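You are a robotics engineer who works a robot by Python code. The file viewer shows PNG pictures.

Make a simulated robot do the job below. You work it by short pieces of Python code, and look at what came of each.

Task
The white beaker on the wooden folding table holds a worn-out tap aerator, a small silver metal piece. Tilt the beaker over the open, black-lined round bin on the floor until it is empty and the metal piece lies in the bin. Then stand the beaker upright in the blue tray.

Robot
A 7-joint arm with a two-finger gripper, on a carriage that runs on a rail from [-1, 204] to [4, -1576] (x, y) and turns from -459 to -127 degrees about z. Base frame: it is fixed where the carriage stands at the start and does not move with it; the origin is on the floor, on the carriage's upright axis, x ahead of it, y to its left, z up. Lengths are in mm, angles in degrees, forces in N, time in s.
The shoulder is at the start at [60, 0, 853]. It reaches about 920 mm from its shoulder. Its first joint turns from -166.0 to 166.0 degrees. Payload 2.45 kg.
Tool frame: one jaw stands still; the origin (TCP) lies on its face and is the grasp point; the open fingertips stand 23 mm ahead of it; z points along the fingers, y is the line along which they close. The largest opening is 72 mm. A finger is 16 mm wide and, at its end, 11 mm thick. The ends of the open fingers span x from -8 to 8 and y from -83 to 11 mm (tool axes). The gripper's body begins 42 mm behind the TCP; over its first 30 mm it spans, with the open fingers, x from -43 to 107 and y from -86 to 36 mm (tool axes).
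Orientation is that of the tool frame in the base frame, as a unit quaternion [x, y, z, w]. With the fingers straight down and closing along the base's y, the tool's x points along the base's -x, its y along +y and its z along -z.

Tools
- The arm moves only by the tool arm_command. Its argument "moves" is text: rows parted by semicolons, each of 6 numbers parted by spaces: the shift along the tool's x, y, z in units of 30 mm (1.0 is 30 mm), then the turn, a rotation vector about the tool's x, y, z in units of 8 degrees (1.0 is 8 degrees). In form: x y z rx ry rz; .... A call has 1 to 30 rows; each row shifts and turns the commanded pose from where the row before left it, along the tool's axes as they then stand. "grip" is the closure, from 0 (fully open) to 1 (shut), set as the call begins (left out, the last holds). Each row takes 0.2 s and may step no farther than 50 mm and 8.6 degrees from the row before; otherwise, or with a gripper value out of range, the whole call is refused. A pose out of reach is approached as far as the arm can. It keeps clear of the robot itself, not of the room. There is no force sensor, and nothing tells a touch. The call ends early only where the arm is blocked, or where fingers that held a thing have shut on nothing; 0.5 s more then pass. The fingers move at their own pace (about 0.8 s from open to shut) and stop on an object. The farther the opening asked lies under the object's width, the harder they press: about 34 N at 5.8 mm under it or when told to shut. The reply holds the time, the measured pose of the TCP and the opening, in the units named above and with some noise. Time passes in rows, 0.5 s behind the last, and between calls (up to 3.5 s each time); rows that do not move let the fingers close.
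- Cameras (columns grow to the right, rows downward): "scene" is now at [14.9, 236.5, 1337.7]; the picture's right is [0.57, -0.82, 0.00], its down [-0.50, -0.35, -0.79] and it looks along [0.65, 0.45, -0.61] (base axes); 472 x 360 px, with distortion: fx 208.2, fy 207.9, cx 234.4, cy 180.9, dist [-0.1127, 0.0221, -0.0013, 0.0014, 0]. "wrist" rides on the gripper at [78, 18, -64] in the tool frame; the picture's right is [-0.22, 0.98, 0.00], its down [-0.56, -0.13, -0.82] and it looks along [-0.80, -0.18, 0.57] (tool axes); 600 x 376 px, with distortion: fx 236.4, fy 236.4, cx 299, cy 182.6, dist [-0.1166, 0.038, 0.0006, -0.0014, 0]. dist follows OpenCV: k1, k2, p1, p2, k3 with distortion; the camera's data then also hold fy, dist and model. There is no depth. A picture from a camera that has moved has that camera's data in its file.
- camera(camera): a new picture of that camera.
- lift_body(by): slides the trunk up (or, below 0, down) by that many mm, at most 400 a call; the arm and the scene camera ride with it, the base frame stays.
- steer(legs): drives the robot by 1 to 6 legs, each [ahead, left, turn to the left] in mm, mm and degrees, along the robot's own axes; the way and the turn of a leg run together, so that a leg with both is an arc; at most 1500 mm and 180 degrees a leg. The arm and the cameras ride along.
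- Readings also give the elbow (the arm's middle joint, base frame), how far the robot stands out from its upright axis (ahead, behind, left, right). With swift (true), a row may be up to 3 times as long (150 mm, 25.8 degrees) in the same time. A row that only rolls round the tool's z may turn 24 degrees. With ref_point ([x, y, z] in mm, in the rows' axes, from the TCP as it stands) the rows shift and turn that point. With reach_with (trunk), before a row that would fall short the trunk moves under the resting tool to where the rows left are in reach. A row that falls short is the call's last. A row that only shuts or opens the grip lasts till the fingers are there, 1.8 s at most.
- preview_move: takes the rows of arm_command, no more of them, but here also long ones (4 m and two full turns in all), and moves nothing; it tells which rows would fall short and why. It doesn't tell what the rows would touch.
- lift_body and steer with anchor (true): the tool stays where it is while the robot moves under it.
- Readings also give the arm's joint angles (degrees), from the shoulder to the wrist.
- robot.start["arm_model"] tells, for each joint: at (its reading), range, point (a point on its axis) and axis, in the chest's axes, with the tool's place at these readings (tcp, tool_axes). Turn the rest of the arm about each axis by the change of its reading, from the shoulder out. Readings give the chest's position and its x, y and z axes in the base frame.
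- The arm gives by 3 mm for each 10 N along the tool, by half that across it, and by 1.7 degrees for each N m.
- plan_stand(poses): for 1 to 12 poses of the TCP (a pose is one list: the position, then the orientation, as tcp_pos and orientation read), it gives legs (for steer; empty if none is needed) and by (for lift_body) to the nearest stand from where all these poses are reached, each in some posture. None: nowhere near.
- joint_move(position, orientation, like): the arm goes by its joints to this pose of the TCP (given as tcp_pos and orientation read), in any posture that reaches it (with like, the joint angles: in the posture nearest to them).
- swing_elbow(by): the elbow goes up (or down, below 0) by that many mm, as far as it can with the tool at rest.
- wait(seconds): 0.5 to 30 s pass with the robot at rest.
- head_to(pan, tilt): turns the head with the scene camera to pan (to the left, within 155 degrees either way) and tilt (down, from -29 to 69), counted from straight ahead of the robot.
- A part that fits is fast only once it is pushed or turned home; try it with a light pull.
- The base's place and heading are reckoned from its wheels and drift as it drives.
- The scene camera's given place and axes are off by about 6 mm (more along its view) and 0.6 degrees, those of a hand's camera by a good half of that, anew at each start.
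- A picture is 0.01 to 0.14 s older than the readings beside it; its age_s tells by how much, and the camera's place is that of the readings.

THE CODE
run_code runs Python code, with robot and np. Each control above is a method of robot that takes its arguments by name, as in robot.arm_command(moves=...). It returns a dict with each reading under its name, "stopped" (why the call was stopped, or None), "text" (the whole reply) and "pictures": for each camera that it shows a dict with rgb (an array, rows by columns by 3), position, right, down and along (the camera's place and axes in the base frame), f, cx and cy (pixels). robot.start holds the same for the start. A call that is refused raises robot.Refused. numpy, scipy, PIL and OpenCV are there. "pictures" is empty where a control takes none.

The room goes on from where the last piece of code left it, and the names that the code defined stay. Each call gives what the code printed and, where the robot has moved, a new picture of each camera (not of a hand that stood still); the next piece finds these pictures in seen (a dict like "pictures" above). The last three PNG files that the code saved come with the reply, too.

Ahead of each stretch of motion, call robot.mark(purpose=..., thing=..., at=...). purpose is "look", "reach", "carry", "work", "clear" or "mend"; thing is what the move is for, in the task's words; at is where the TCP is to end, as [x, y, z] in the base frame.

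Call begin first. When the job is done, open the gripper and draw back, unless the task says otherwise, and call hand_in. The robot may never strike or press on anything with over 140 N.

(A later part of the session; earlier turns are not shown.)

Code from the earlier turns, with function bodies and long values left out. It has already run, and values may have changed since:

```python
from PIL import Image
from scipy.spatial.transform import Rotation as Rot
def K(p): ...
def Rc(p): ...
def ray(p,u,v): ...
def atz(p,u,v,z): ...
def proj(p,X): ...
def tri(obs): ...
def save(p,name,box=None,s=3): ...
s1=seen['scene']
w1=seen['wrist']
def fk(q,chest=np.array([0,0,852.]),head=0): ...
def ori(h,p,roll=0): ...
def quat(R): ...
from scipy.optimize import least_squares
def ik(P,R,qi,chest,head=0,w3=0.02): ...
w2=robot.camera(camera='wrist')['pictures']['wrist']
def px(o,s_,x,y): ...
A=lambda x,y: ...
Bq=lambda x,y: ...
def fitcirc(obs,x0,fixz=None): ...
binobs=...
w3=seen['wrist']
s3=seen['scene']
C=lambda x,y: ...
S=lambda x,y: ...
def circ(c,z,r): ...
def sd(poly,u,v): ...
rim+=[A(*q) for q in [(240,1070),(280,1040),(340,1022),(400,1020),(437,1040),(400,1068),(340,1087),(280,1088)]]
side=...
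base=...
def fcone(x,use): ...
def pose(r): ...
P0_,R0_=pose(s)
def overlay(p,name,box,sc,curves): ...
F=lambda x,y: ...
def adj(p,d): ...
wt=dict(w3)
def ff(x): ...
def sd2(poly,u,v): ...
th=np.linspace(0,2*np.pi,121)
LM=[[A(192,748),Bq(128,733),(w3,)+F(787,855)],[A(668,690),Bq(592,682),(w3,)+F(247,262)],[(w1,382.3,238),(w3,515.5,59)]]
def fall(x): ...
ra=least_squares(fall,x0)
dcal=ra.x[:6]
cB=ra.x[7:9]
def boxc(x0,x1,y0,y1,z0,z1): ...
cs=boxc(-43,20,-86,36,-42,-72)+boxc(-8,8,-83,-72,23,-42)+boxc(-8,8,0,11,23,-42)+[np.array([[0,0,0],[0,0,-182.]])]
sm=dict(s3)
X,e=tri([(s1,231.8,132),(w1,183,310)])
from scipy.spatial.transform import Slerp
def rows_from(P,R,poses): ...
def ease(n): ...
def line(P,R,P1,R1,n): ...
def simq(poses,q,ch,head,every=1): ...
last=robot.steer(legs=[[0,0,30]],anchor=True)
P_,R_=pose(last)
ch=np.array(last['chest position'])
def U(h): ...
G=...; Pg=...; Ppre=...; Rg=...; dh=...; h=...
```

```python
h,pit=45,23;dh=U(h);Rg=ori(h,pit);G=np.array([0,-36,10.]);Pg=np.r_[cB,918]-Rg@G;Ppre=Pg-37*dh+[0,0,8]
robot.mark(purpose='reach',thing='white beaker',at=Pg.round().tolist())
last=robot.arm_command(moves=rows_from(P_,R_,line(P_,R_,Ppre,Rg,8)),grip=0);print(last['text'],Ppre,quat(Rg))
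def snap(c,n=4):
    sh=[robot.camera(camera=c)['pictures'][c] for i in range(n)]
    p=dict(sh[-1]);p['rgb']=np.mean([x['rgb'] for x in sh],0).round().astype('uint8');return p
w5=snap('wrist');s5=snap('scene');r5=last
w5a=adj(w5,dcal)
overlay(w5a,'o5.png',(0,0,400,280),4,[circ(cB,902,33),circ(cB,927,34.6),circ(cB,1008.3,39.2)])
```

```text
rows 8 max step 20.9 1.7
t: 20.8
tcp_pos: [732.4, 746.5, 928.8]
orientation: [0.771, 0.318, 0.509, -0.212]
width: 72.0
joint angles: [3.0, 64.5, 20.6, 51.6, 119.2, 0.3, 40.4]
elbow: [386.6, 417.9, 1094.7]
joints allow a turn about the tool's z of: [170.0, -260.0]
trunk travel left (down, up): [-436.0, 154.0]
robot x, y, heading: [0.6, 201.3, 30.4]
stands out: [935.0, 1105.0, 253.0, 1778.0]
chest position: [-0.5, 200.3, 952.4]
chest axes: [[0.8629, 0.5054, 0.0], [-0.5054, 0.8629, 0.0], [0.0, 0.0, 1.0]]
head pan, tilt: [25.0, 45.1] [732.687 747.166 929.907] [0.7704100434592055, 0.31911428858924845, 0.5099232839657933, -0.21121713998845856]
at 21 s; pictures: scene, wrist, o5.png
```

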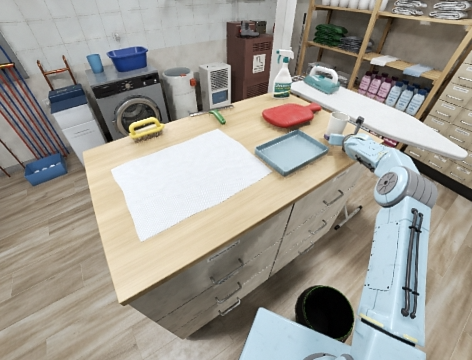

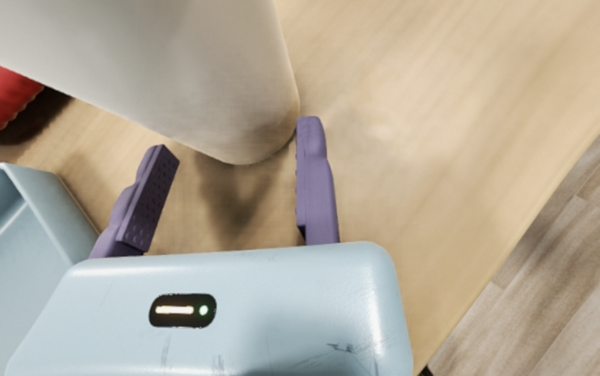

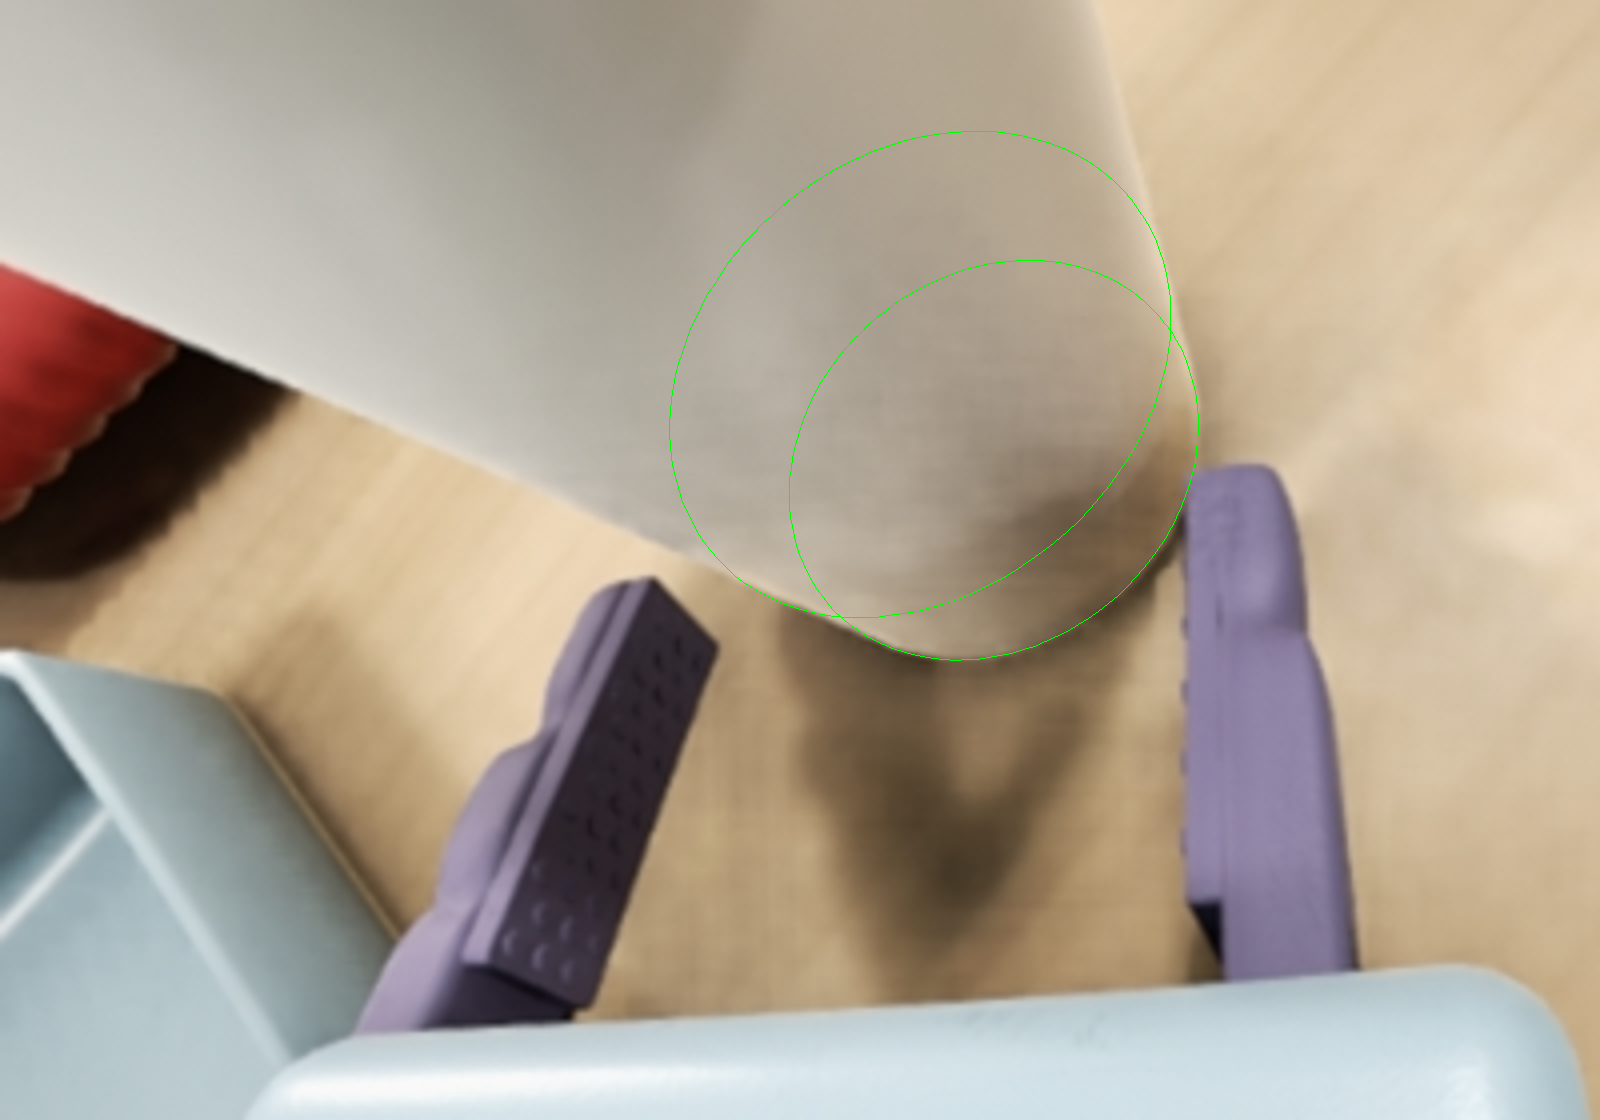

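```python
E=lambda x,y:(w5,)+px((0,0),4,x,y)
side5=[E(*q) for q in [(5,265),(180,343),(295,391),(560,500),(700,563),(800,610),(1096,5),(1128,120),(1160,235),(1186,340)]]
base5=[E(*q) for q in [(900,650),(960,660),(1040,646),(1120,598),(1170,533)]]
side3=[o for o in side if o[0] is w3]
def fall2(x):
    d=x[:6];c=x[7:9];zt,rt,zb,rb,rb2=x[9:14]
    cams={id(w):adj(adj(w,d),x[14+6*i:20+6*i]) for i,w in enumerate((w1,w2,w3,w5))}
    out=list(ff(x[:7]))
    pr={k:(proj(p,circ(c,zt,rt)),proj(p,circ(c,zb,rb)),proj(p,circ(c,zb,rb2))) for k,p in cams.items()}
    for p,u,v in rim: out.append(sd2(pr[id(p)][0],u,v)/.6)
    zz=np.linspace(880,1015,540)
    for p,u,v in side3+side5:
        cm=cams[id(p)];dr=ray(cm,u,v);o=cm['position'];t=(zz-o[2])/dr[2]
        out.append((np.linalg.norm(o[:2]+t[:,None]*dr[:2]-c,axis=1)-(rb+(rt-rb)*(zz-zb)/(zt-zb))).min()/.4)
    for p,u,v in base+base5: out.append(sd2(pr[id(p)][2],u,v)/.5)
    for L in LM: out+=list(np.ravel(tri([(cams[id(p)],u,v) for p,u,v in L])[1])/1.)
    out.append((rb-rb2)*2)
    for i in (14,20,26,32): out+=list(x[i:i+3]/.8)+list(x[i+3:i+6]/.12)
    return np.array(out)
rb_=least_squares(fall2,np.r_[ra.x,np.zeros(6)]);x=rb_.x;print(x[:14],x[32:],rb_.fun.round(1),sep='\n')
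print(np.sqrt(np.diag(np.linalg.inv(rb_.jac.T@rb_.jac)))[:14])
cm=adj(adj(w5,x[:6]),x[32:38]);ct=adj(wt,x[:6])
Rt=Rc(cm)@Rc(ct).T;Pt=cm['position']-Rt@ct['position']
print('tool from camera',Pt,pose(r5)[0]);print('axis at +18 in tool',Rt.T@(np.r_[x[7:9],x[11]+18]-Pt),'up in tool',Rt[2],'tcp above base',Pt[2]-x[11])
print('tray foot',atz(cm,*E(235,705)[1:],900),atz(cm,*E(400,938)[1:],900),'top',atz(cm,*E(25,665)[1:],924),atz(cm,*E(295,1050)[1:],924))
```

```text
[  -2.303   -0.159    1.812   -0.164    0.505   -0.208  -29.936  740.356  805.894 1007.672   39.465  901.273   33.421   33.388]
[-0.06  -0.08  -0.358  0.02  -0.024  0.001]
[-0.6  0.4 -0.2  0.4 -0.5 -1.1  0.8  0.7 -1.4 -1.8  2.1  1.5 -0.8 -0.1  0.6 -0.5  1.4 -0.6 -0.4 -1.9 -0.9  0.4  0.9  1.5  2.3  0.2  0.1  0.7  0.1
 -0.1  0.3  0.1  0.4 -0.4 -0.4  0.4  0.6 -0.2 -0.9 -0.1  0.3 -0.7  0.   0.3  0.9  1.  -0.3 -1.5 -1.6 -0.4  0.7 -0.3  0.3  0.2 -0.9 -0.5  0.5 -0.7
 -0.3  0.3  0.2 -0.2 -0.1 -0.1 -0.2 -0.4 -0.2 -0.5 -0.1  0.6 -0.2 -0.1  0.4  0.7 -0.5  0.2  0.   0.2  0.1  1.3  1.2 -0.7 -0.1 -0.1 -0.4 -1.8 -1.5
 -0.   0.  -0.1  0.   0.1  0.1  0.1 -0.1 -0.3  0.3 -0.1  0.1 -0.3  0.1  0.5  0.1 -0.3  0.3  0.2  0.2 -0.5  0.2  0.  -0.1 -0.1 -0.4  0.2 -0.2  0. ]
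[0.204 0.331 0.355 0.111 0.091 0.11  0.277 0.738 1.114 0.964 0.326 1.329 0.34  0.466]
tool from camera [731.468 747.948 927.266] [732.4 746.5 928.8]
axis at +18 in tool [ 11.048 -34.615  46.692] up in tool [ 0.92  -0.003 -0.391] tcp above base 25.99282645120354
tray foot [616.474 902.743 900.   ] [616.577 836.759 900.   ] top [613.789 908.449 924.   ] [615.459 815.78  924.   ]
at 21 s; pictures: none, as the robot has not moved
```

```python
dcal=x[:6];ZT=901.0
P_,R_=pose(last)
D=R_@np.array([9.7,1.4,36.0]);Df=dh*(D@dh);Dl=D-Df
poses=[(P_+Df*t+Dl*min(1,t/.45),R_) for t in ease(7)]
robot.mark(purpose='reach',thing='white beaker',at=(P_+D).round().tolist())
last=robot.arm_command(moves=rows_from(P_,R_,poses));print(last['text'],P_+D)
w6=snap('wrist');r6=last
overlay(adj(w6,dcal),'o6.png',(0,0,400,280),4,[circ(x[7:9],901.3,33.4),circ(x[7:9],927,34.8)])
```

```text
rows 7 max step 7.9 0.0
t: 22.6
tcp_pos: [759.9, 772.3, 923.1]
orientation: [0.771, 0.318, 0.509, -0.212]
width: 72.0
joint angles: [4.7, 79.5, 54.6, 27.6, 122.6, -20.2, 14.8]
elbow: [402.6, 435.2, 1005.0]
joints allow a turn about the tool's z of: [170.0, -190.0]
trunk travel left (down, up): [-436.0, 154.0]
robot x, y, heading: [0.6, 201.2, 30.4]
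stands out: [971.0, 1105.0, 253.0, 1778.0]
chest position: [-0.5, 200.3, 952.4]
chest axes: [[0.8629, 0.5053, 0.0001], [-0.5053, 0.8629, 0.0001], [-0.0001, -0.0001, 1.0]]
head pan, tilt: [25.0, 45.1] [759.509 771.606 923.619]
at 23 s; pictures: scene, wrist, o6.png
```

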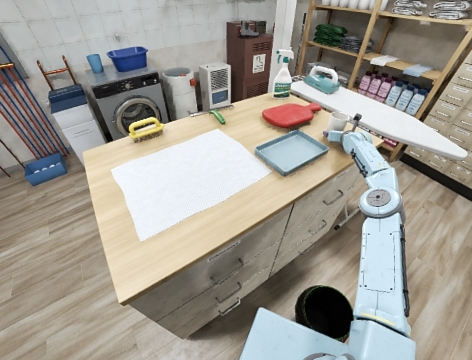

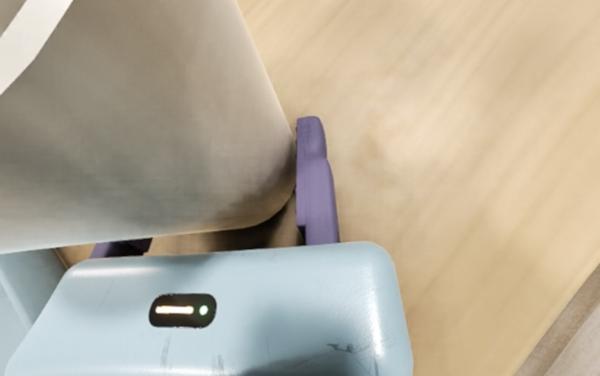

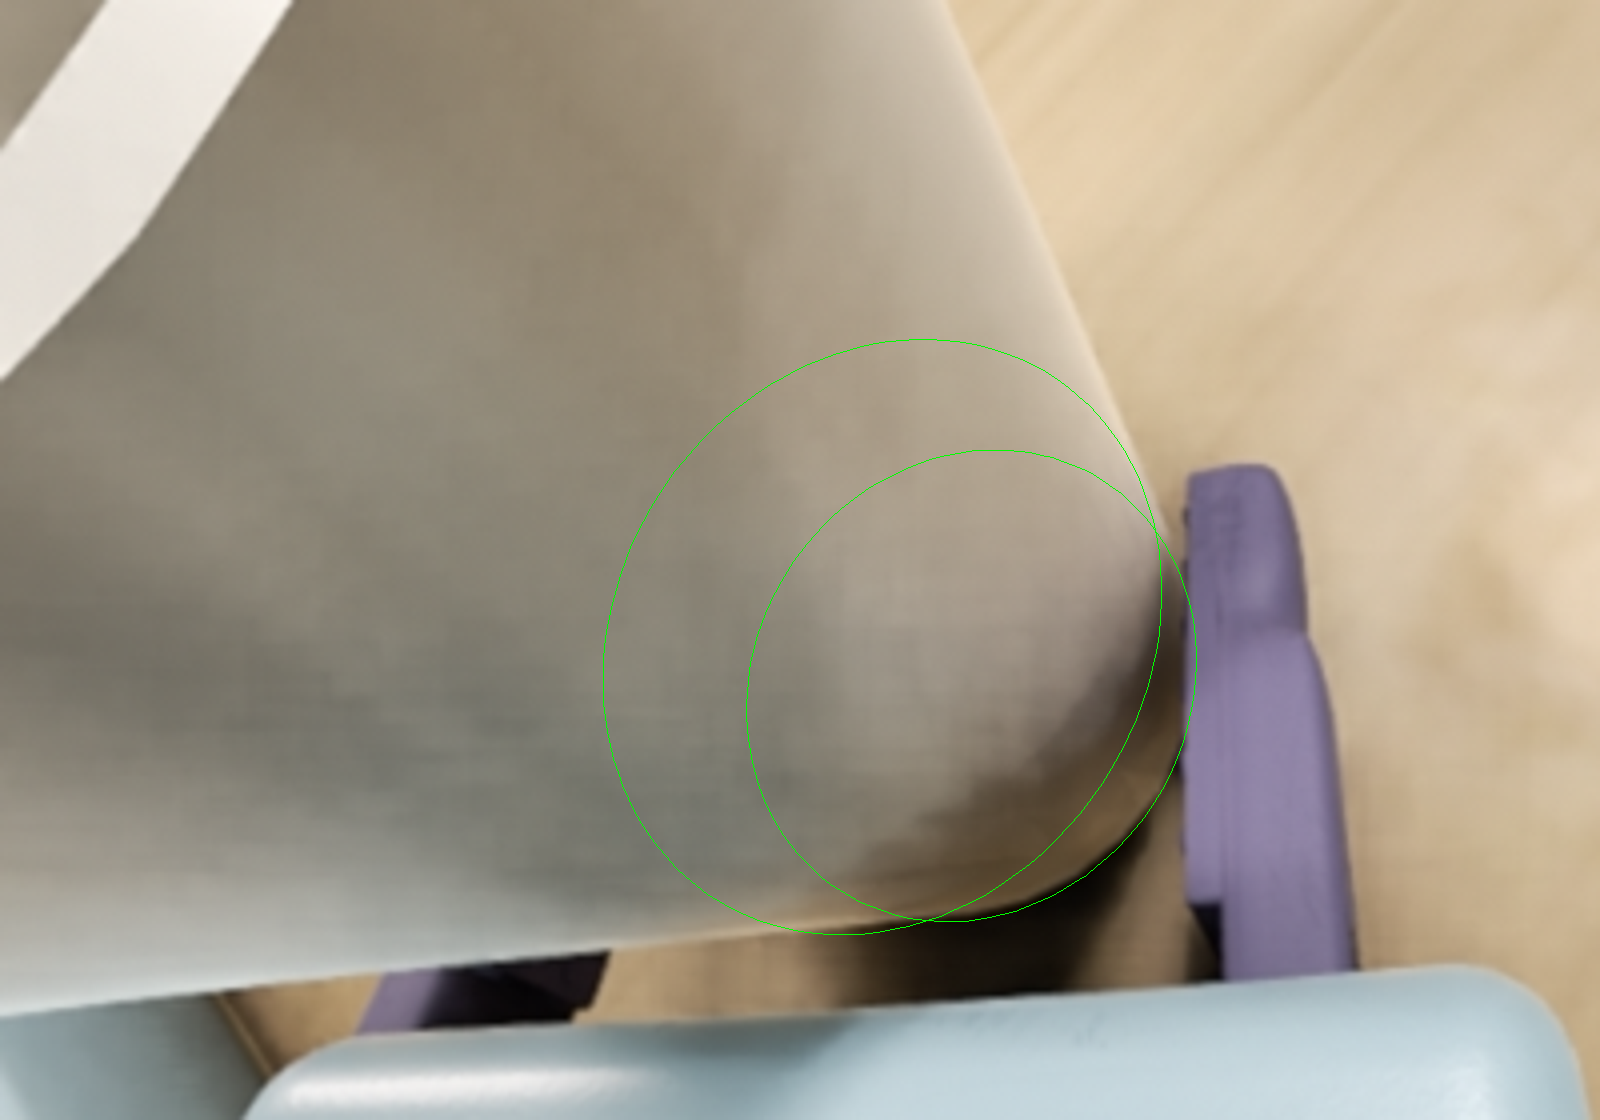

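```python
last=robot.arm_command(moves='0 0 0 0 0 0',grip=1);print(last['text'])
w7=snap('wrist');r7=last
```

```text
t: 23.3
tcp_pos: [759.7, 772.5, 923.0]
orientation: [0.771, 0.318, 0.509, -0.212]
width: 67.8
joint angles: [4.7, 79.5, 54.6, 27.7, 122.6, -20.2, 14.8]
elbow: [402.6, 435.2, 1005.0]
joints allow a turn about the tool's z of: [170.0, -190.0]
trunk travel left (down, up): [-436.0, 154.0]
robot x, y, heading: [0.5, 201.3, 30.4]
stands out: [971.0, 1105.0, 253.0, 1778.0]
chest position: [-0.5, 200.4, 952.4]
chest axes: [[0.8629, 0.5054, 0.0], [-0.5054, 0.8629, 0.0], [0.0, 0.0, 1.0]]
head pan, tilt: [25.0, 45.1]
at 23 s; pictures: scene, wrist
```

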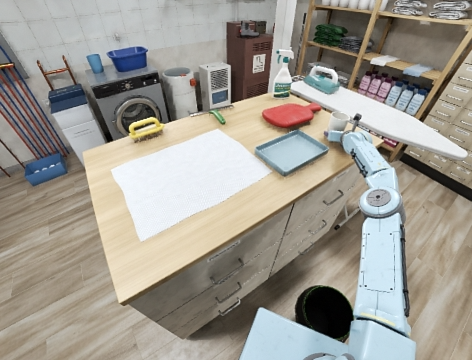

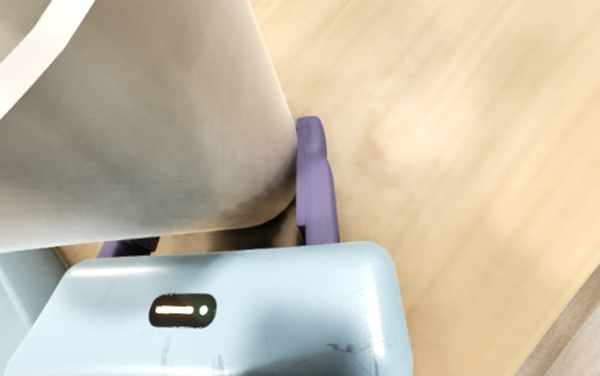

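```python
cams={id(w1):adj(adj(w1,dcal),x[14:20]),id(w2):adj(adj(w2,dcal),x[20:26])}
bo=[(cams[id(p)],u,v) for p,u,v in binobs]
bx,_=fitcirc(bo,[420,310,270,120]);print(bx)
s7=snap('scene')
overlay(s7,'ob.png',(270,265,380,360),8,[circ(bx[:2],bx[2],bx[3])])
from scipy.interpolate import BSpline
P_,R_=pose(last)
UP=np.array([.9205,0,-.3907]);CB=np.array([0,-34.3,11.5])-17*UP;CR=CB+106.5*UP
c0=P_+R_@CB;print('cup base',c0)
def spline(pts,n,prof=None):
    pts=np.array(pts,float);k=min(3,len(pts)-1);t=np.r_[[0]*k,np.linspace(0,1,len(pts)-k+1),[1]*k]
    X=BSpline(t,pts,k)(np.linspace(0,1,800));L=np.r_[0,np.cumsum(np.linalg.norm(np.diff(X,axis=0),axis=1))]
    f=ease(n) if prof is None else prof
    return np.array([np.interp(f*L[-1],L,X[:,i]) for i in range(3)]).T,f
HP=65
def pourR(t): 
    ro=165*t;return ori(HP,23-19*np.clip((ro-60)/105,0,1),ro)
def lowlip(R):
    a=R@UP;g=np.array([0,0,-1.]);d=g-a*(g@a);d/=np.linalg.norm(d);return R@CR+39*d
camc=np.array([[xx,yy,zz] for xx,zz in ((85,-53),(107,-68),(92,-90),(70,-75)) for yy in (3,36)]+[[xx,yy,zz] for xx in (-20,20) for yy in (-86,36) for zz in (-42,-76)])
for t in np.linspace(.2,1,9):
    R=pourR(t);a=R@UP;l=lowlip(R)
    print(round(165*t),'tilt',np.degrees(np.arccos(a[2])).round(),'dir',np.degrees(np.arctan2(a[1],a[0])).round(),'lip-grasp',(l-R@[0,-34,11]).round(),'lowest hand rel lip',((camc@R.T)[:,2].min()-l[2]).round(),'wrist',(R@[0,0,-182]-l).round())
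```

```text
[430.33  310.324 270.554 122.303]
cup base [742.896 804.286 901.605]
33 tilt 30.0 dir -32.0 lip-grasp [ 67. -41.  58.] lowest hand rel lip -87.0 wrist [-119. -139.    1.]
50 tilt 45.0 dir -35.0 lip-grasp [ 74. -52.  35.] lowest hand rel lip -75.0 wrist [-134. -128.   16.]
66 tilt 60.0 dir -40.0 lip-grasp [ 75. -62.  10.] lowest hand rel lip -57.0 wrist [-143. -117.   33.]
82 tilt 76.0 dir -45.0 lip-grasp [ 68. -67. -16.] lowest hand rel lip -35.0 wrist [-146. -110.   47.]
99 tilt 92.0 dir -50.0 lip-grasp [ 58. -67. -42.] lowest hand rel lip -20.0 wrist [-145. -108.   62.]
115 tilt 107.0 dir -54.0 lip-grasp [ 43. -60. -64.] lowest hand rel lip -25.0 wrist [-139. -111.   77.]
132 tilt 123.0 dir -61.0 lip-grasp [ 27. -47. -81.] lowest hand rel lip -27.0 wrist [-130. -120.   89.]
149 tilt 137.0 dir -70.0 lip-grasp [ 11. -30. -92.] lowest hand rel lip -25.0 wrist [-120. -133.   98.]
165 tilt 149.0 dir -87.0 lip-grasp [  1. -12. -97.] lowest hand rel lip -19.0 wrist [-112. -149.  102.]
at 23 s; pictures: ob.png
```

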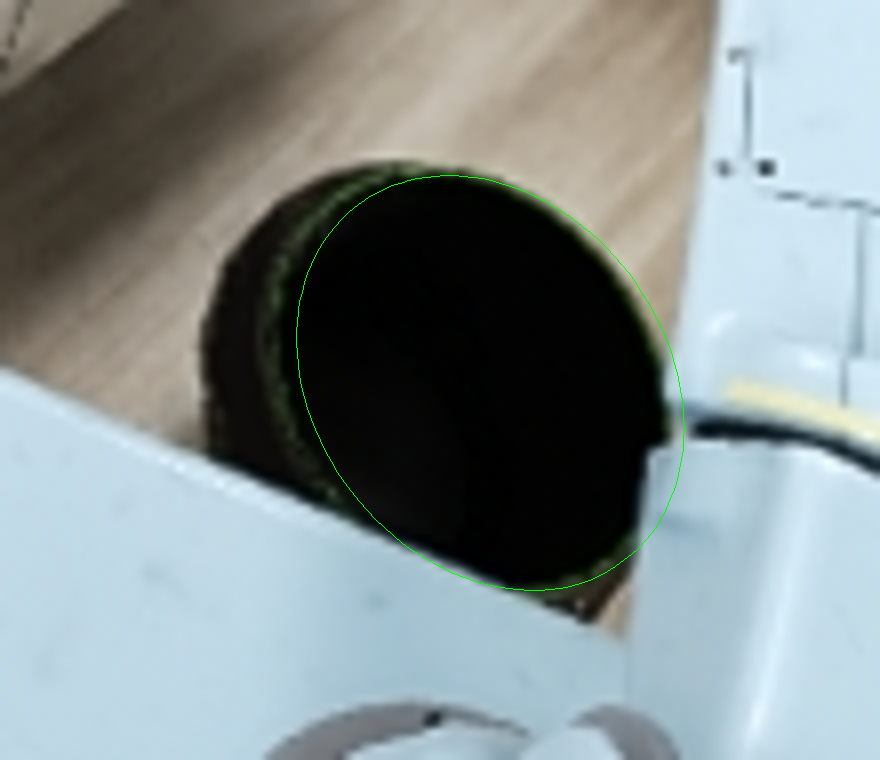

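```python
BIN=np.array([430,312,271.]);LOW=200
def trap(n,a=4,b=4):
    v=np.minimum(np.minimum((np.arange(n)+.5)/a,1),(n-np.arange(n)-.5)/b);return np.cumsum(v)/v.sum()
def sm(t): t=np.clip(t,0,1);return t*t*(3-2*t)
def make(hp,dz):
    global HP;HP=hp
    lip=BIN-25*U(hp-117)+[0,0,65+dz]
    g=np.array([0,-34,11.])
    R1=pourR(.55);g1=lip-lowlip(R1)+R1@g
    pour=[]
    for t in np.r_[0,trap(25,2,3)]:
        R=pourR(t)
        gp=lip-lowlip(R)+R@g if t>=.55 else g1.copy()
        pour.append((gp,R))
    gs=np.array([p for p,_ in pour])
    for k in range(3): gs[1:-1]=(gs[:-2]+2*gs[1:-1]+gs[2:])/4
    return [(gp-R@g,R) for gp,(_,R) in zip(gs,pour)]
def carry(hp,end):
    ce=end[0]+end[1]@CB
    X,f=spline([c0,c0+[-8,-10,50],[700,720,975],[640,530,985],[520,440,900],ce+[20,0,130],ce],22,trap(22,6,4))
    return [(c-ori(45+(hp-45)*sm((t-.1)/.9),23)@CB,ori(45+(hp-45)*sm((t-.1)/.9),23)) for c,t in zip(X,f)]
for hp in (65,85,100):
    pr=make(hp,LOW);ca=carry(hp,pr[0])
    print(hp,robot.preview_move(moves=rows_from(P_,R_,ca+pr[4::3]))['text'])
pr=make(85,LOW);ca=carry(85,pr[0])
simq(ca+pr,[-5,75,0,28,34,16,135],ch,30.4,2)
simq(ca+pr,last['joint angles'],ch,30.4,3)
```

```text
rows 30 max step 50.9 22.4
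65 every row is in reach
rows 30 max step 51.9 22.4
85 every row is in reach
rows 30 max step 52.7 22.4
100 every row is in reach
0 [759. 772. 927.] [ -5.  74.  -0.  28.  34.  16. 135.] 0.0 wrist [641. 653. 998.] elbow [ 377.  464. 1029.]
2 [751. 757. 958.] [ -5.  67.   0.  39.  46.  14. 124.] 0.0 wrist [ 632.  639. 1029.] elbow [ 369.  454. 1078.]
4 [725. 701. 988.] [-2. 53. -0. 62. 96. 14. 72.] 0.0 wrist [ 607.  583. 1059.] elbow [ 346.  417. 1163.]
6 [692. 608. 999.] [  5.  42.  -0.  84. 112.  26.  44.] 0.0 wrist [ 579.  485. 1070.] elbow [ 322.  361. 1228.]
8 [650. 516. 990.] [ 13.  35.   0. 100. 104.  42.  33.] 0.0 wrist [ 549.  383. 1061.] elbow [ 304.  308. 1263.]
10 [588. 451. 947.] [ 21.  33.   0. 115.  97.  58.  17.] 0.0 wrist [ 504.  307. 1018.] elbow [ 301.  273. 1272.]
12 [523. 414. 879.] [ 26.  38.   0. 125.  89.  71.  -2.] 0.0 wrist [460. 259. 950.] elbow [ 330.  250. 1250.]
14 [462. 387. 802.] [ 31.  48.   0. 132.  82.  79. -22.] 0.0 wrist [419. 225. 873.] elbow [ 377.  226. 1197.]
16 [409. 367. 716.] [ 35.  62.   0. 133.  77.  81. -39.] 0.0 wrist [383. 202. 787.] elbow [ 426.  198. 1111.]
18 [372. 356. 627.] [ 38.  77.  -0. 127.  75.  81. -49.] 0.0 wrist [356. 190. 698.] elbow [ 451.  177. 1010.]
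20 [360. 354. 576.] [ 39.  84.   0. 122.  75.  81. -52.] 0.0 wrist [345. 188. 647.] elbow [455. 172. 954.]
22 [359. 354. 569.] [ 39.  85.   0. 121.  75.  81. -52.] 0.0 wrist [344. 188. 640.] elbow [455. 171. 947.]
24 [359. 353. 566.] [ 39.  86.  -0. 121.  75.  80. -45.] 0.0 wrist [344. 186. 636.] elbow [454. 169. 943.]
26 [356. 350. 558.] [ 40.  87.  -0. 120.  74.  80. -30.] 0.0 wrist [342. 183. 629.] elbow [453. 164. 935.]
28 [352. 347. 551.] [ 40.  88.  -0. 119.  74.  80. -16.] 0.0 wrist [337. 180. 622.] elbow [452. 160. 926.]
30 [345. 345. 545.] [ 41.  89.  -0. 119.  74.  80.  -2.] 0.0 wrist [331. 178. 616.] elbow [451. 156. 919.]
32 [338. 344. 540.] [ 42.  91.  -0. 119.  73.  80.  11.] 0.0 wrist [323. 177. 608.] elbow [449. 151. 908.]
34 [330. 346. 538.] [ 42.  93.  -0. 118.  70.  83.  24.] 0.0 wrist [315. 175. 598.] elbow [446. 147. 896.]
36 [326. 348. 545.] [ 43.  93.  -0. 119.  68.  86.  37.] 0.0 wrist [311. 174. 597.] elbow [445. 145. 893.]
38 [329. 350. 564.] [ 43.  91.  -0. 120.  65.  89.  52.] 0.0 wrist [314. 174. 608.] elbow [447. 145. 904.]
40 [338. 348. 584.] [ 43.  89.  -0. 121.  62.  91.  67.] 0.0 wrist [322. 171. 619.] elbow [448. 143. 919.]
42 [349. 344. 601.] [ 44.  87.  -0. 120.  59.  94.  83.] 0.0 wrist [334. 165. 629.] elbow [448. 138. 933.]
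44 [361. 336. 616.] [ 45.  86.  -0. 120.  55.  97.  99.] 0.0 wrist [345. 156. 634.] elbow [446. 130. 944.]
46 [368. 329. 624.] [ 46.  85.  -0. 119.  52.  99. 110.] 0.0 wrist [352. 149. 637.] elbow [445. 124. 949.]
47 [370. 327. 625.] [ 46.  85.  -0. 118.  52.  99. 112.] 0.0 wrist [354. 147. 637.] elbow [444. 122. 950.]
0 [759. 772. 927.] [  1.  75.  27.  30. 164. -14.  -4.] 1.8 wrist [639. 654. 998.] elbow [ 390.  444. 1027.]
3 [740. 735. 976.] [  5.  62.  24.  50. 164.  -6.  -3.] 1.2 wrist [ 621.  618. 1047.] elbow [ 383.  405. 1114.]
6 [692. 608. 999.] [  5.  42.  -0.  84. 112.  26.  44.] 0.0 wrist [ 579.  485. 1070.] elbow [ 322.  361. 1228.]
9 [621. 479. 973.] [ 17.  33.   0. 108. 100.  50.  26.] 0.0 wrist [ 528.  340. 1044.] elbow [ 299.  288. 1271.]
12 [523. 414. 879.] [ 26.  38.   0. 125.  89.  71.  -2.] 0.0 wrist [460. 259. 950.] elbow [ 330.  250. 1250.]
15 [434. 376. 760.] [ 33.  54.   0. 133.  79.  81. -31.] 0.0 wrist [400. 212. 831.] elbow [ 403.  212. 1158.]
18 [372. 356. 627.] [ 38.  77.  -0. 127.  75.  81. -49.] 0.0 wrist [356. 190. 698.] elbow [ 451.  177. 1010.]
21 [359. 354. 569.] [ 39.  85.   0. 121.  75.  81. -52.] 0.0 wrist [344. 188. 640.] elbow [455. 171. 947.]
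24 [359. 353. 566.] [ 39.  86.  -0. 121.  75.  80. -45.] 0.0 wrist [344. 186. 636.] elbow [454. 169. 943.]
27 [354. 348. 554.] [ 40.  88.  -0. 120.  74.  80. -23.] 0.0 wrist [340. 182. 625.] elbow [453. 162. 931.]
30 [345. 345. 545.] [ 41.  89.  -0. 119.  74.  80.  -2.] 0.0 wrist [331. 178. 616.] elbow [451. 156. 919.]
33 [334. 345. 539.] [ 42.  92.  -0. 119.  72.  82.  17.] 0.0 wrist [319. 175. 602.] elbow [447. 149. 901.]
36 [326. 348. 545.] [ 43.  93.  -0. 119.  68.  86.  37.] 0.0 wrist [311. 174. 597.] elbow [445. 145. 893.]
39 [333. 349. 574.] [ 43.  90.  -0. 120.  64.  90.  59.] 0.0 wrist [318. 173. 614.] elbow [448. 145. 912.]
42 [349. 344. 601.] [ 44.  87.  -0. 120.  59.  94.  83.] 0.0 wrist [334. 165. 629.] elbow [448. 138. 933.]
45 [365. 332. 621.] [ 45.  85.  -0. 119.  53.  98. 106.] 0.0 wrist [349. 152. 636.] elbow [445. 127. 947.]
47 [370. 327. 625.] [ 46.  85.  -0. 118.  52.  99. 112.] 0.0 wrist [354. 147. 637.] elbow [444. 122. 950.]
at 23 s; pictures: scene, wrist
```

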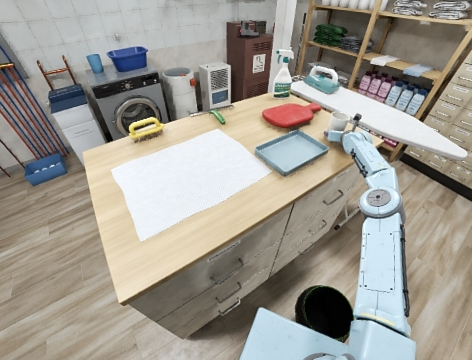

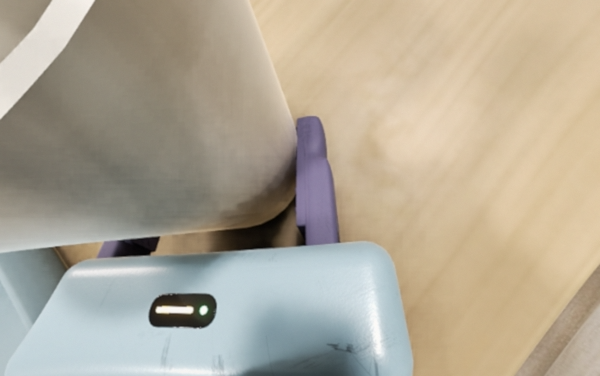

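```python
pr=make(80,LOW)
robot.mark(purpose='carry',thing='white beaker',at=(pr[0][0]-[0,0,LOW]).round().tolist())
X,f=spline([P_,P_+[-3,-3,22],P_+[-12,-18,42]],5)
last=robot.arm_command(moves=rows_from(P_,R_,[(p,R_) for p in X]));print(last['text'])
w8=snap('wrist')
Image.fromarray(np.vstack([w7['rgb'][:280,:400],w8['rgb'][:280,:400]])).resize((800,1120),Image.BICUBIC).save('cmp.png')
```

```text
rows 5 max step 14.1 0.0
t: 24.8
tcp_pos: [747.8, 754.1, 965.1]
orientation: [0.771, 0.318, 0.509, -0.212]
width: 70.8
joint angles: [8.6, 70.0, 45.9, 41.5, 119.0, -16.2, 27.7]
elbow: [402.1, 400.7, 1068.3]
joints allow a turn about the tool's z of: [170.0, -210.0]
trunk travel left (down, up): [-436.0, 154.0]
robot x, y, heading: [0.5, 201.2, 30.4]
stands out: [951.0, 1105.0, 253.0, 1778.0]
chest position: [-0.5, 200.4, 952.4]
chest axes: [[0.8629, 0.5054, 0.0], [-0.5054, 0.8629, -0.0001], [0.0, 0.0001, 1.0]]
head pan, tilt: [25.0, 45.1]
at 25 s; pictures: scene, wrist, cmp.png
```

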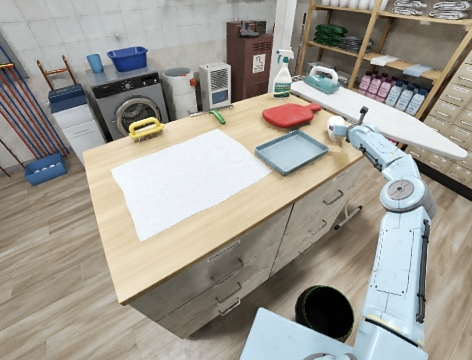

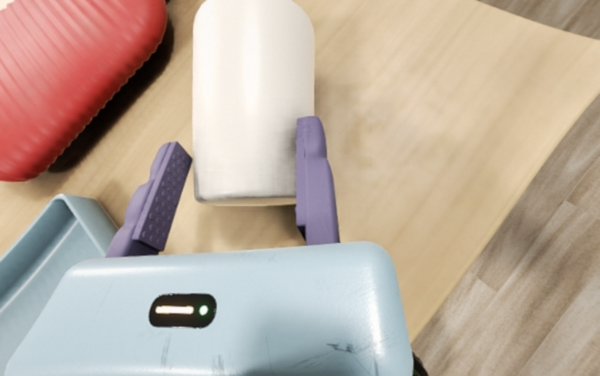

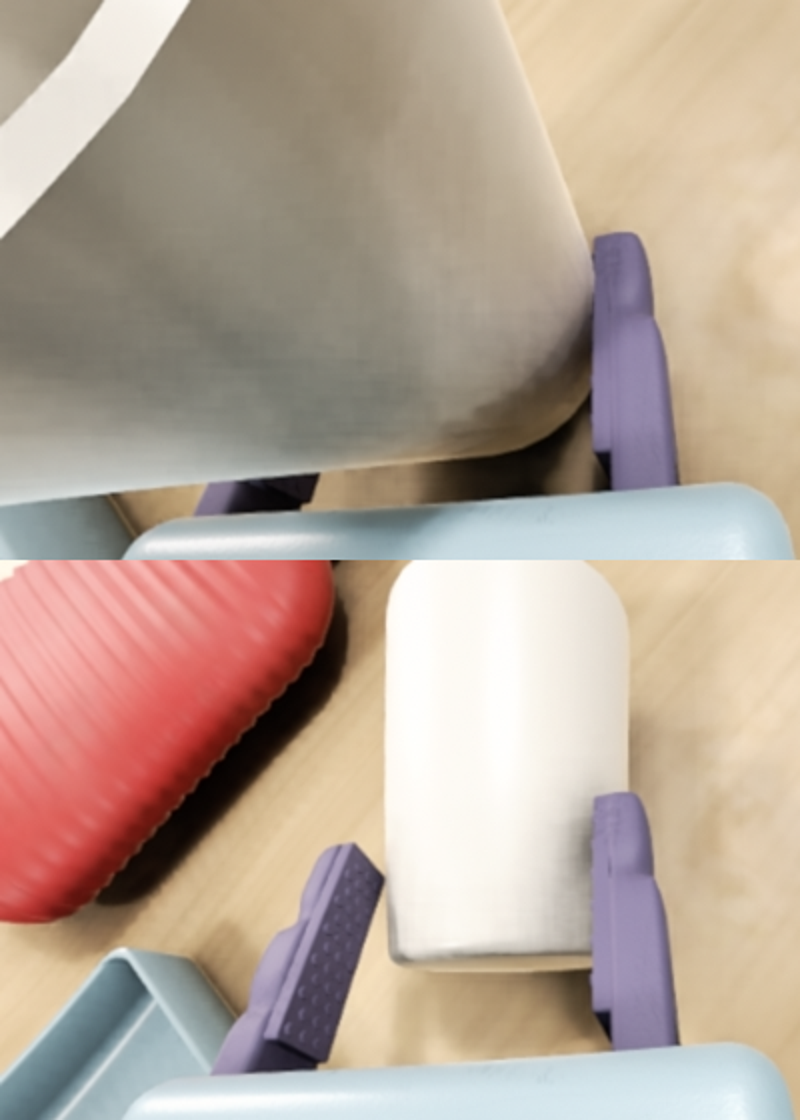

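```python
rr_=robot.camera(camera='wrist');print(rr_['text'])
w9=snap('wrist');s9=snap('scene')
save(w9,'w9.png',(100,0,400,270),4)
save(s9,'s9.png',(290,85,400,175),12)
```

```text
taken
at 25 s; pictures: w9.png, s9.png
```

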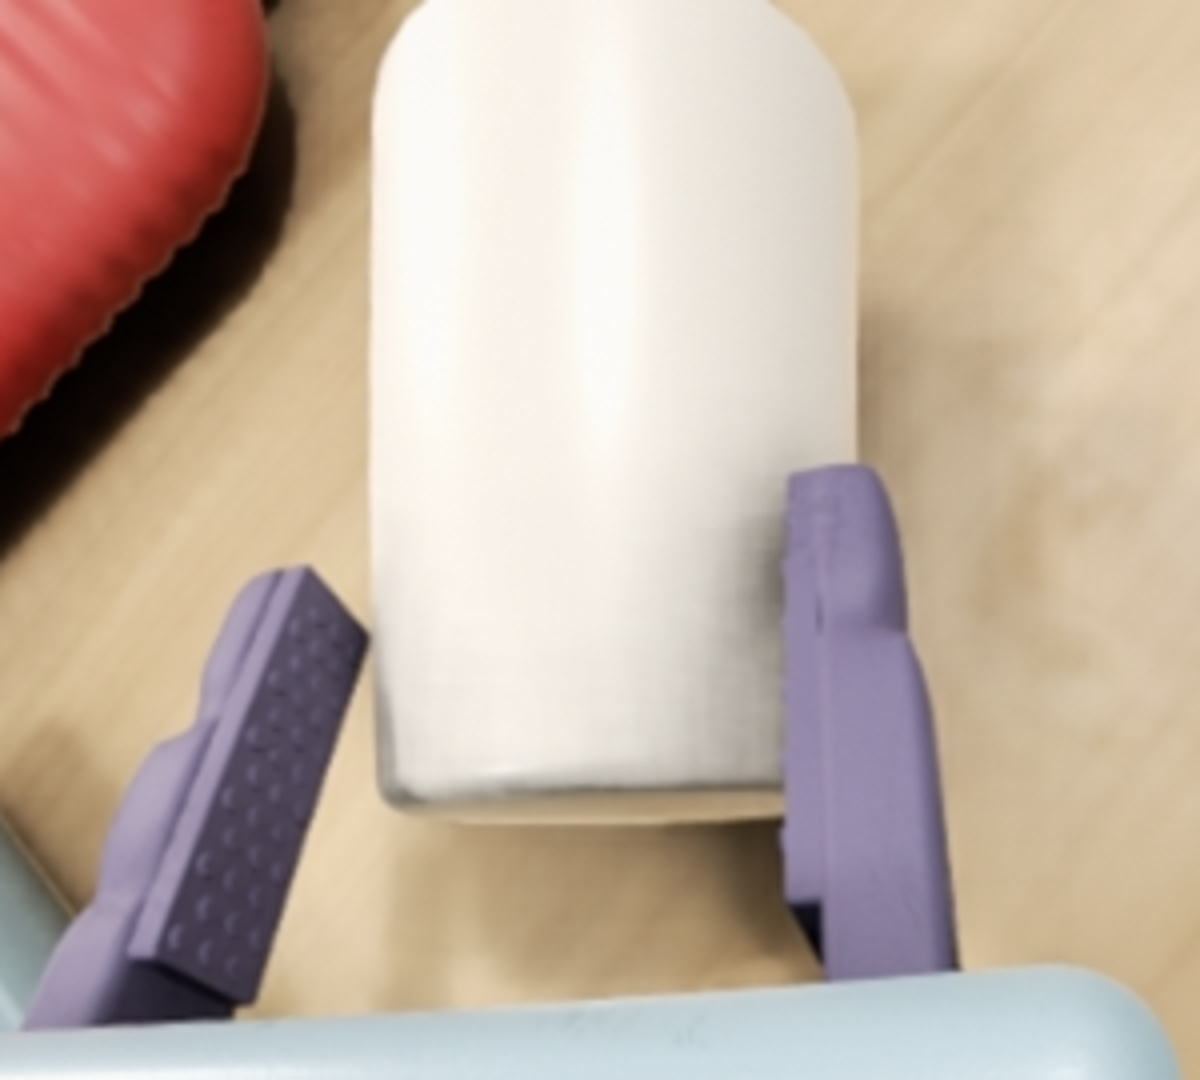

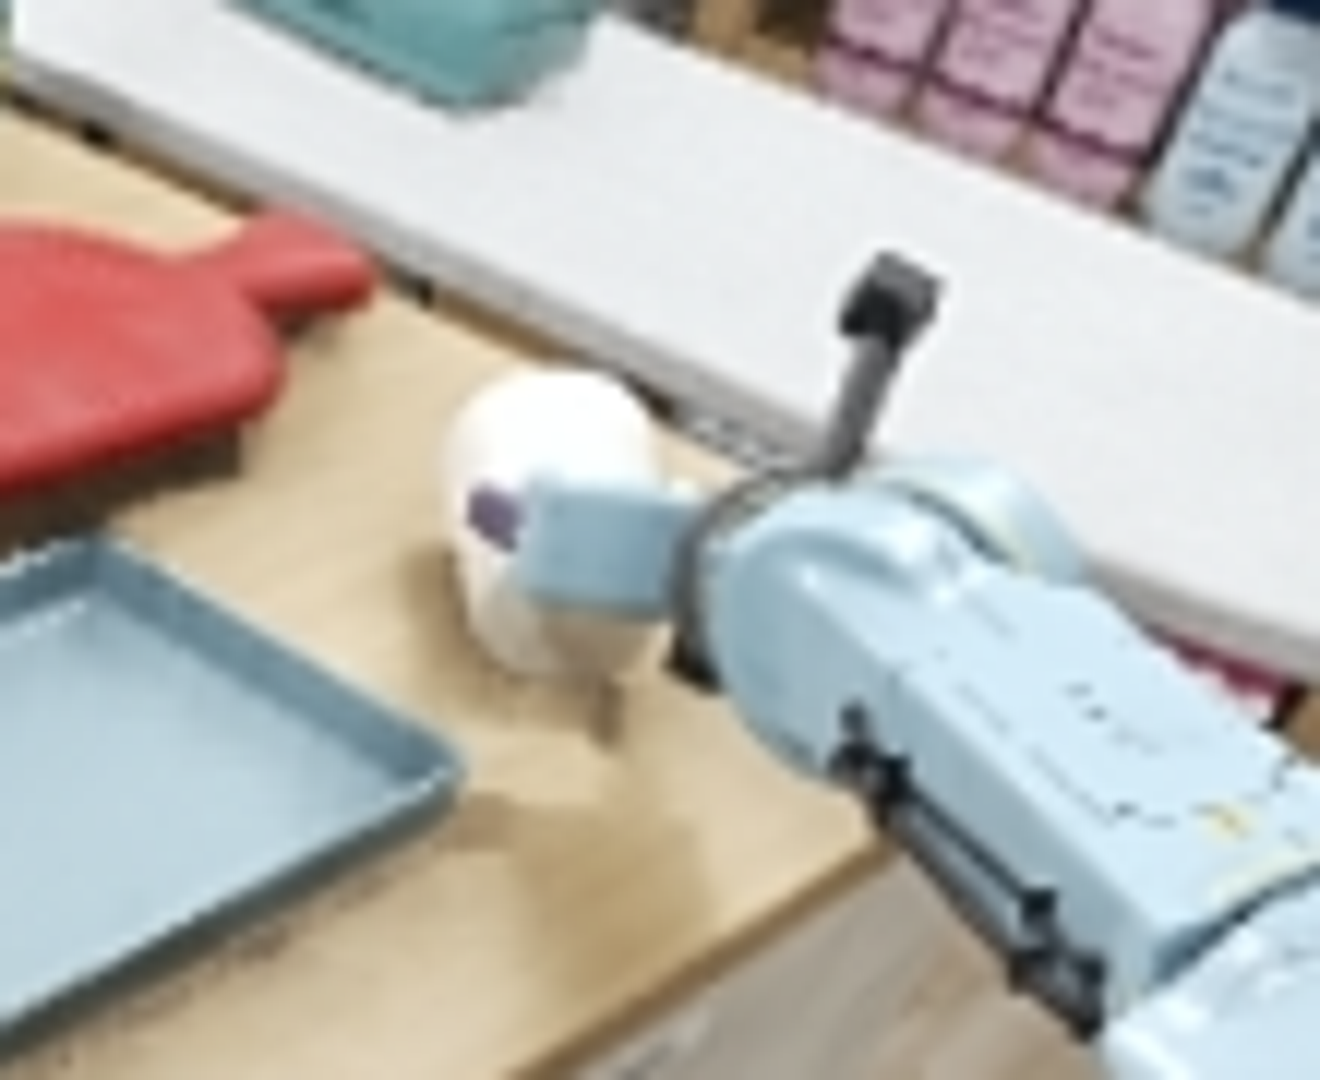

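```python
P_,R_=pose(last)
def cupcirc(b,a,hh,r):
    e1=np.cross(a,[0,0,1.]) if abs(a[2])<.9999 else np.array([1.,0,0]);e1/=np.linalg.norm(e1);e2=np.cross(a,e1)
    return b+a*hh+r*(np.outer(np.cos(th),e1)+np.outer(np.sin(th),e2))
def axis(hd,tl): return U(hd)*np.sin(np.radians(tl))+np.array([0,0,np.cos(np.radians(tl))])
w9a=adj(w9,dcal)
ob=[px((100,0),4,*q) for q in [(425,3),(385,60),(372,130),(370,300),(370,500),(373,650),(380,790),(430,818),(600,825),(760,819),(858,440),(858,300),(858,140),(830,60),(775,4)]]
def fc(v):
    a=axis(v[3],v[4]);pl=np.vstack([proj(w9a,cupcirc(v[:3],a,0,33.2)),proj(w9a,cupcirc(v[:3],a,106.5,39.3))])
    return [sd2(pl,*o) for o in ob]
rc=least_squares(fc,[735,795,930,45,70]);print(rc.x,rc.fun.round(1))
v=rc.x;a=axis(v[3],v[4]);c1=cupcirc(v[:3],a,0,33.2);c2=cupcirc(v[:3],a,106.5,39.3)
print('lowest',c1[:,2].min(),c2[:,2].min(),'base in tool',R_.T@(v[:3]-P_),'axis in tool',R_.T@a)
ct=adj(wt,dcal)
for wd in (60,62,64,66,68):print(wd,proj(ct,[[8,-wd,23],[-8,-wd,23]]).ravel(),px((100,0),4,307,566),px((100,0),4,370,636))
for c in ([-8,0,23],[-8,-63,23],[-8,0,10],[-8,-63,10]):
    d=P_+R_@c-v[:3];hh=d@a;print(c,hh,np.linalg.norm(d-a*hh),33.2+hh*6.1/106.5)
overlay(w9a,'o9.png',(100,0,400,270),4,[c1,c2])
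import time
wn=snap('wrist');print(np.abs(wn['rgb'].astype(int)-w9['rgb']).mean(),np.abs(w8['rgb'].astype(int)-w9['rgb']).mean())
Image.fromarray(np.hstack([q['rgb'][:260,130:350] for q in (last['pictures']['wrist'] if 'wrist' in last['pictures'] else w8,w8,w9,wn)])).resize((1760,520),Image.BICUBIC).save('seq.png')
print(last['pictures'].keys(),last['stopped'])
```

```text
[718.676 772.18  935.93   42.269  87.856] [-0.4 -0.7  0.1  0.8  1.   0.4 -1.2 -0.5 -0.   0.5 -0.2 -0.2 -0.1  0.3  0.4]
lowest 902.7536912823135 900.6427332124007 base in tool [-30.007 -33.279   4.254] axis in tool [0.426 0.047 0.904]
60 [181.824 138.972 198.335 158.821] (176.375, 141.125) (192.125, 158.625)
62 [178.5   139.635 195.236 159.344] (176.375, 141.125) (192.125, 158.625)
64 [175.207 140.293 192.163 159.865] (176.375, 141.125) (192.125, 158.625)
66 [171.946 140.947 189.117 160.382] (176.375, 141.125) (192.125, 158.625)
68 [168.716 141.596 186.097 160.896] (176.375, 141.125) (192.125, 158.625)
[-8, 0, 23] 27.856545989391414 34.1642421770146 34.79553925385247
[-8, -63, 23] 24.921878850223692 33.13543757216804 34.627450337900136
[-8, 0, 10] 16.108068037562685 36.95030650683282 34.12262173736275
[-8, -63, 10] 13.173400898394888 35.03043228618929 33.95453282141042
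5.477231087470449 7.192739361702127
dict_keys([]) None
at 25 s; pictures: o9.png, seq.png
```

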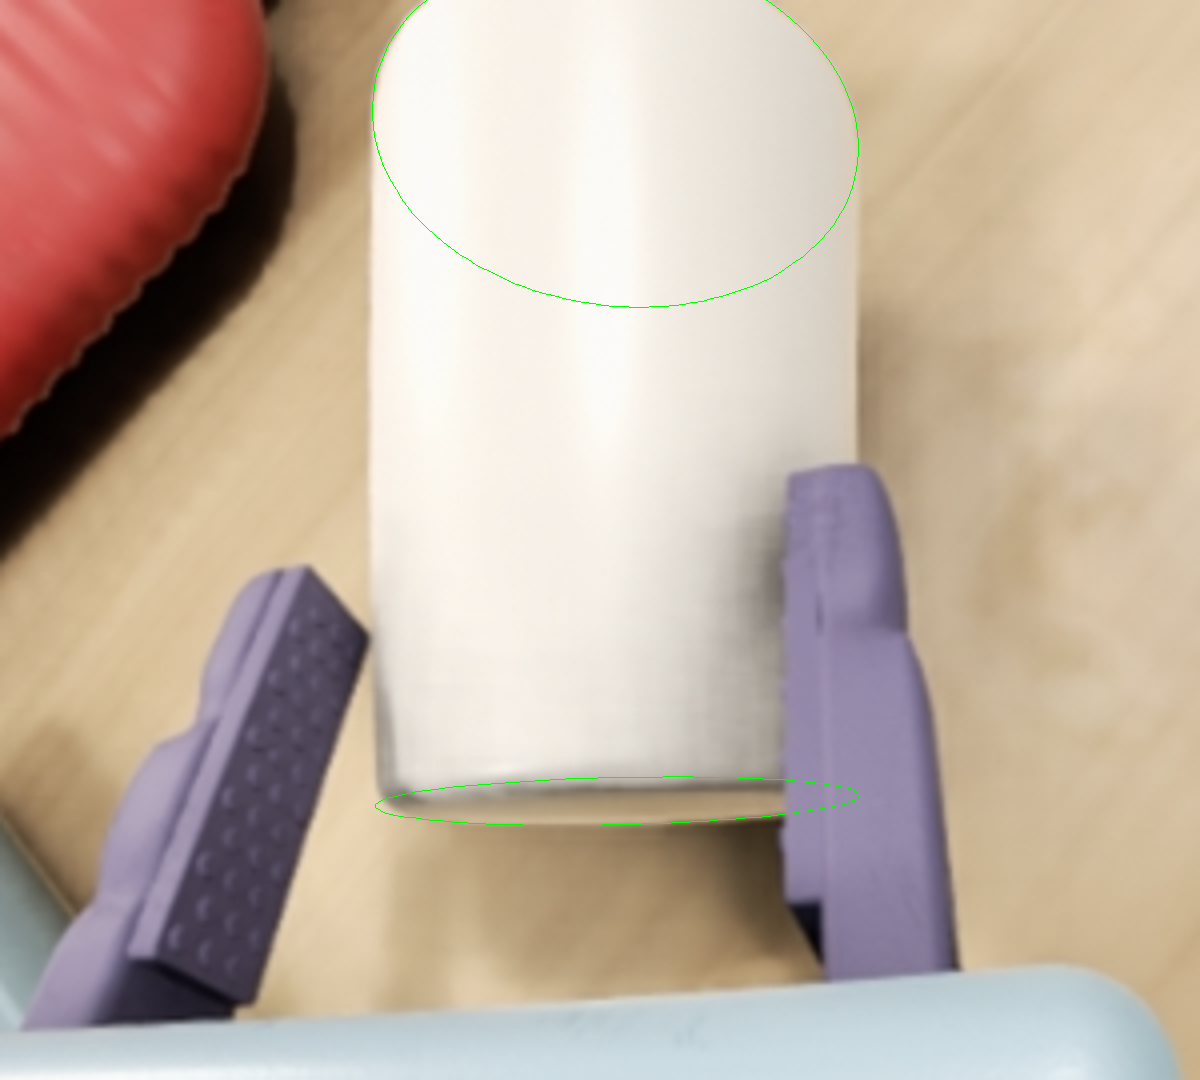

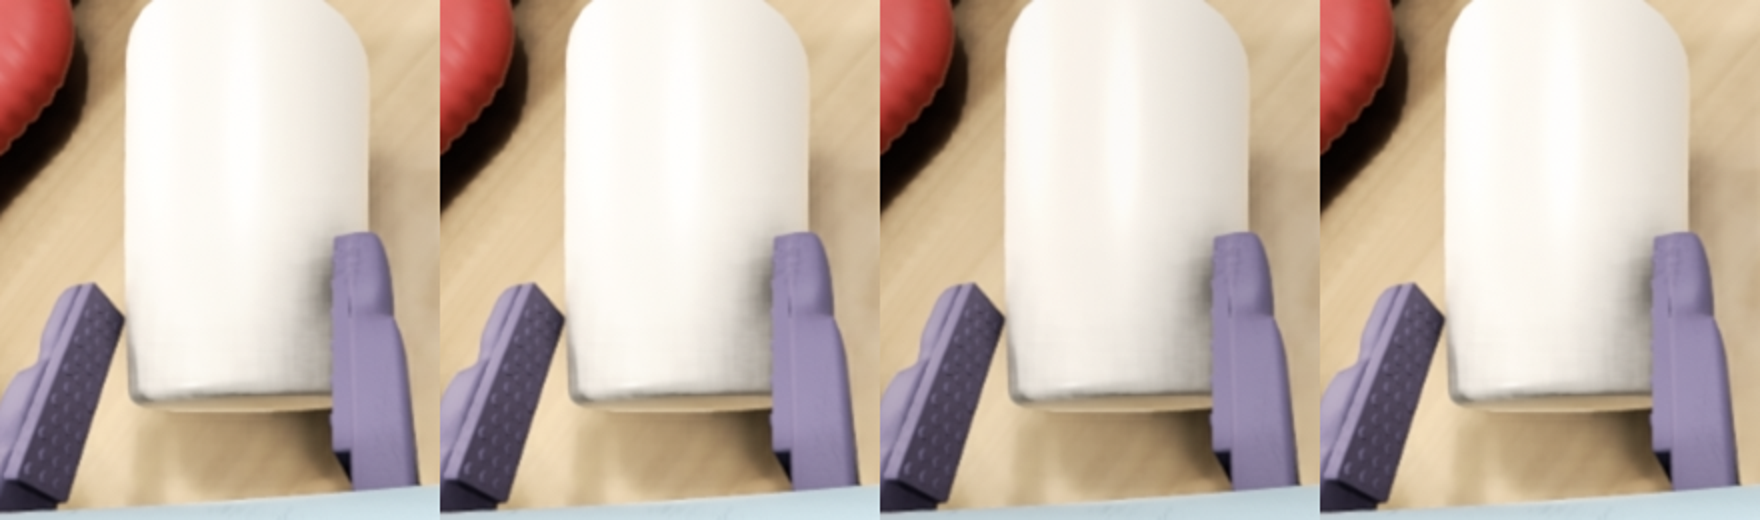

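```python
robot.mark(purpose='look',thing='white beaker and metal piece',at=P_.round().tolist())
last=robot.head_to(pan=-5,tilt=35);print(last['text'])
s10=snap('scene',6)
uv=proj(s10,[[800,850,900]])[0].astype(int);print(uv)
save(s10,'s10.png',(uv[0]-70,uv[1]-50,uv[0]+70,uv[1]+50),10)
save(wn,'wn.png',s=3)
```

```text
t: 26.3
tcp_pos: [747.5, 753.7, 967.8]
orientation: [0.77, 0.316, 0.509, -0.219]
width: 57.7
joint angles: [8.8, 69.9, 46.4, 41.6, 119.2, -15.8, 27.5]
elbow: [404.1, 398.4, 1065.2]
trunk travel left (down, up): [-436.0, 154.0]
robot x, y, heading: [0.5, 201.3, 30.4]
stands out: [950.0, 1105.0, 246.0, 1778.0]
chest position: [-0.8, 200.2, 952.4]
chest axes: [[0.8629, 0.5054, 0.0004], [-0.5054, 0.8629, 0.0], [-0.0004, -0.0002, 1.0]]
head pan, tilt: [-5.0, 35.0]
[222 158]
at 26 s; pictures: scene, wrist, s10.png, wn.png
```

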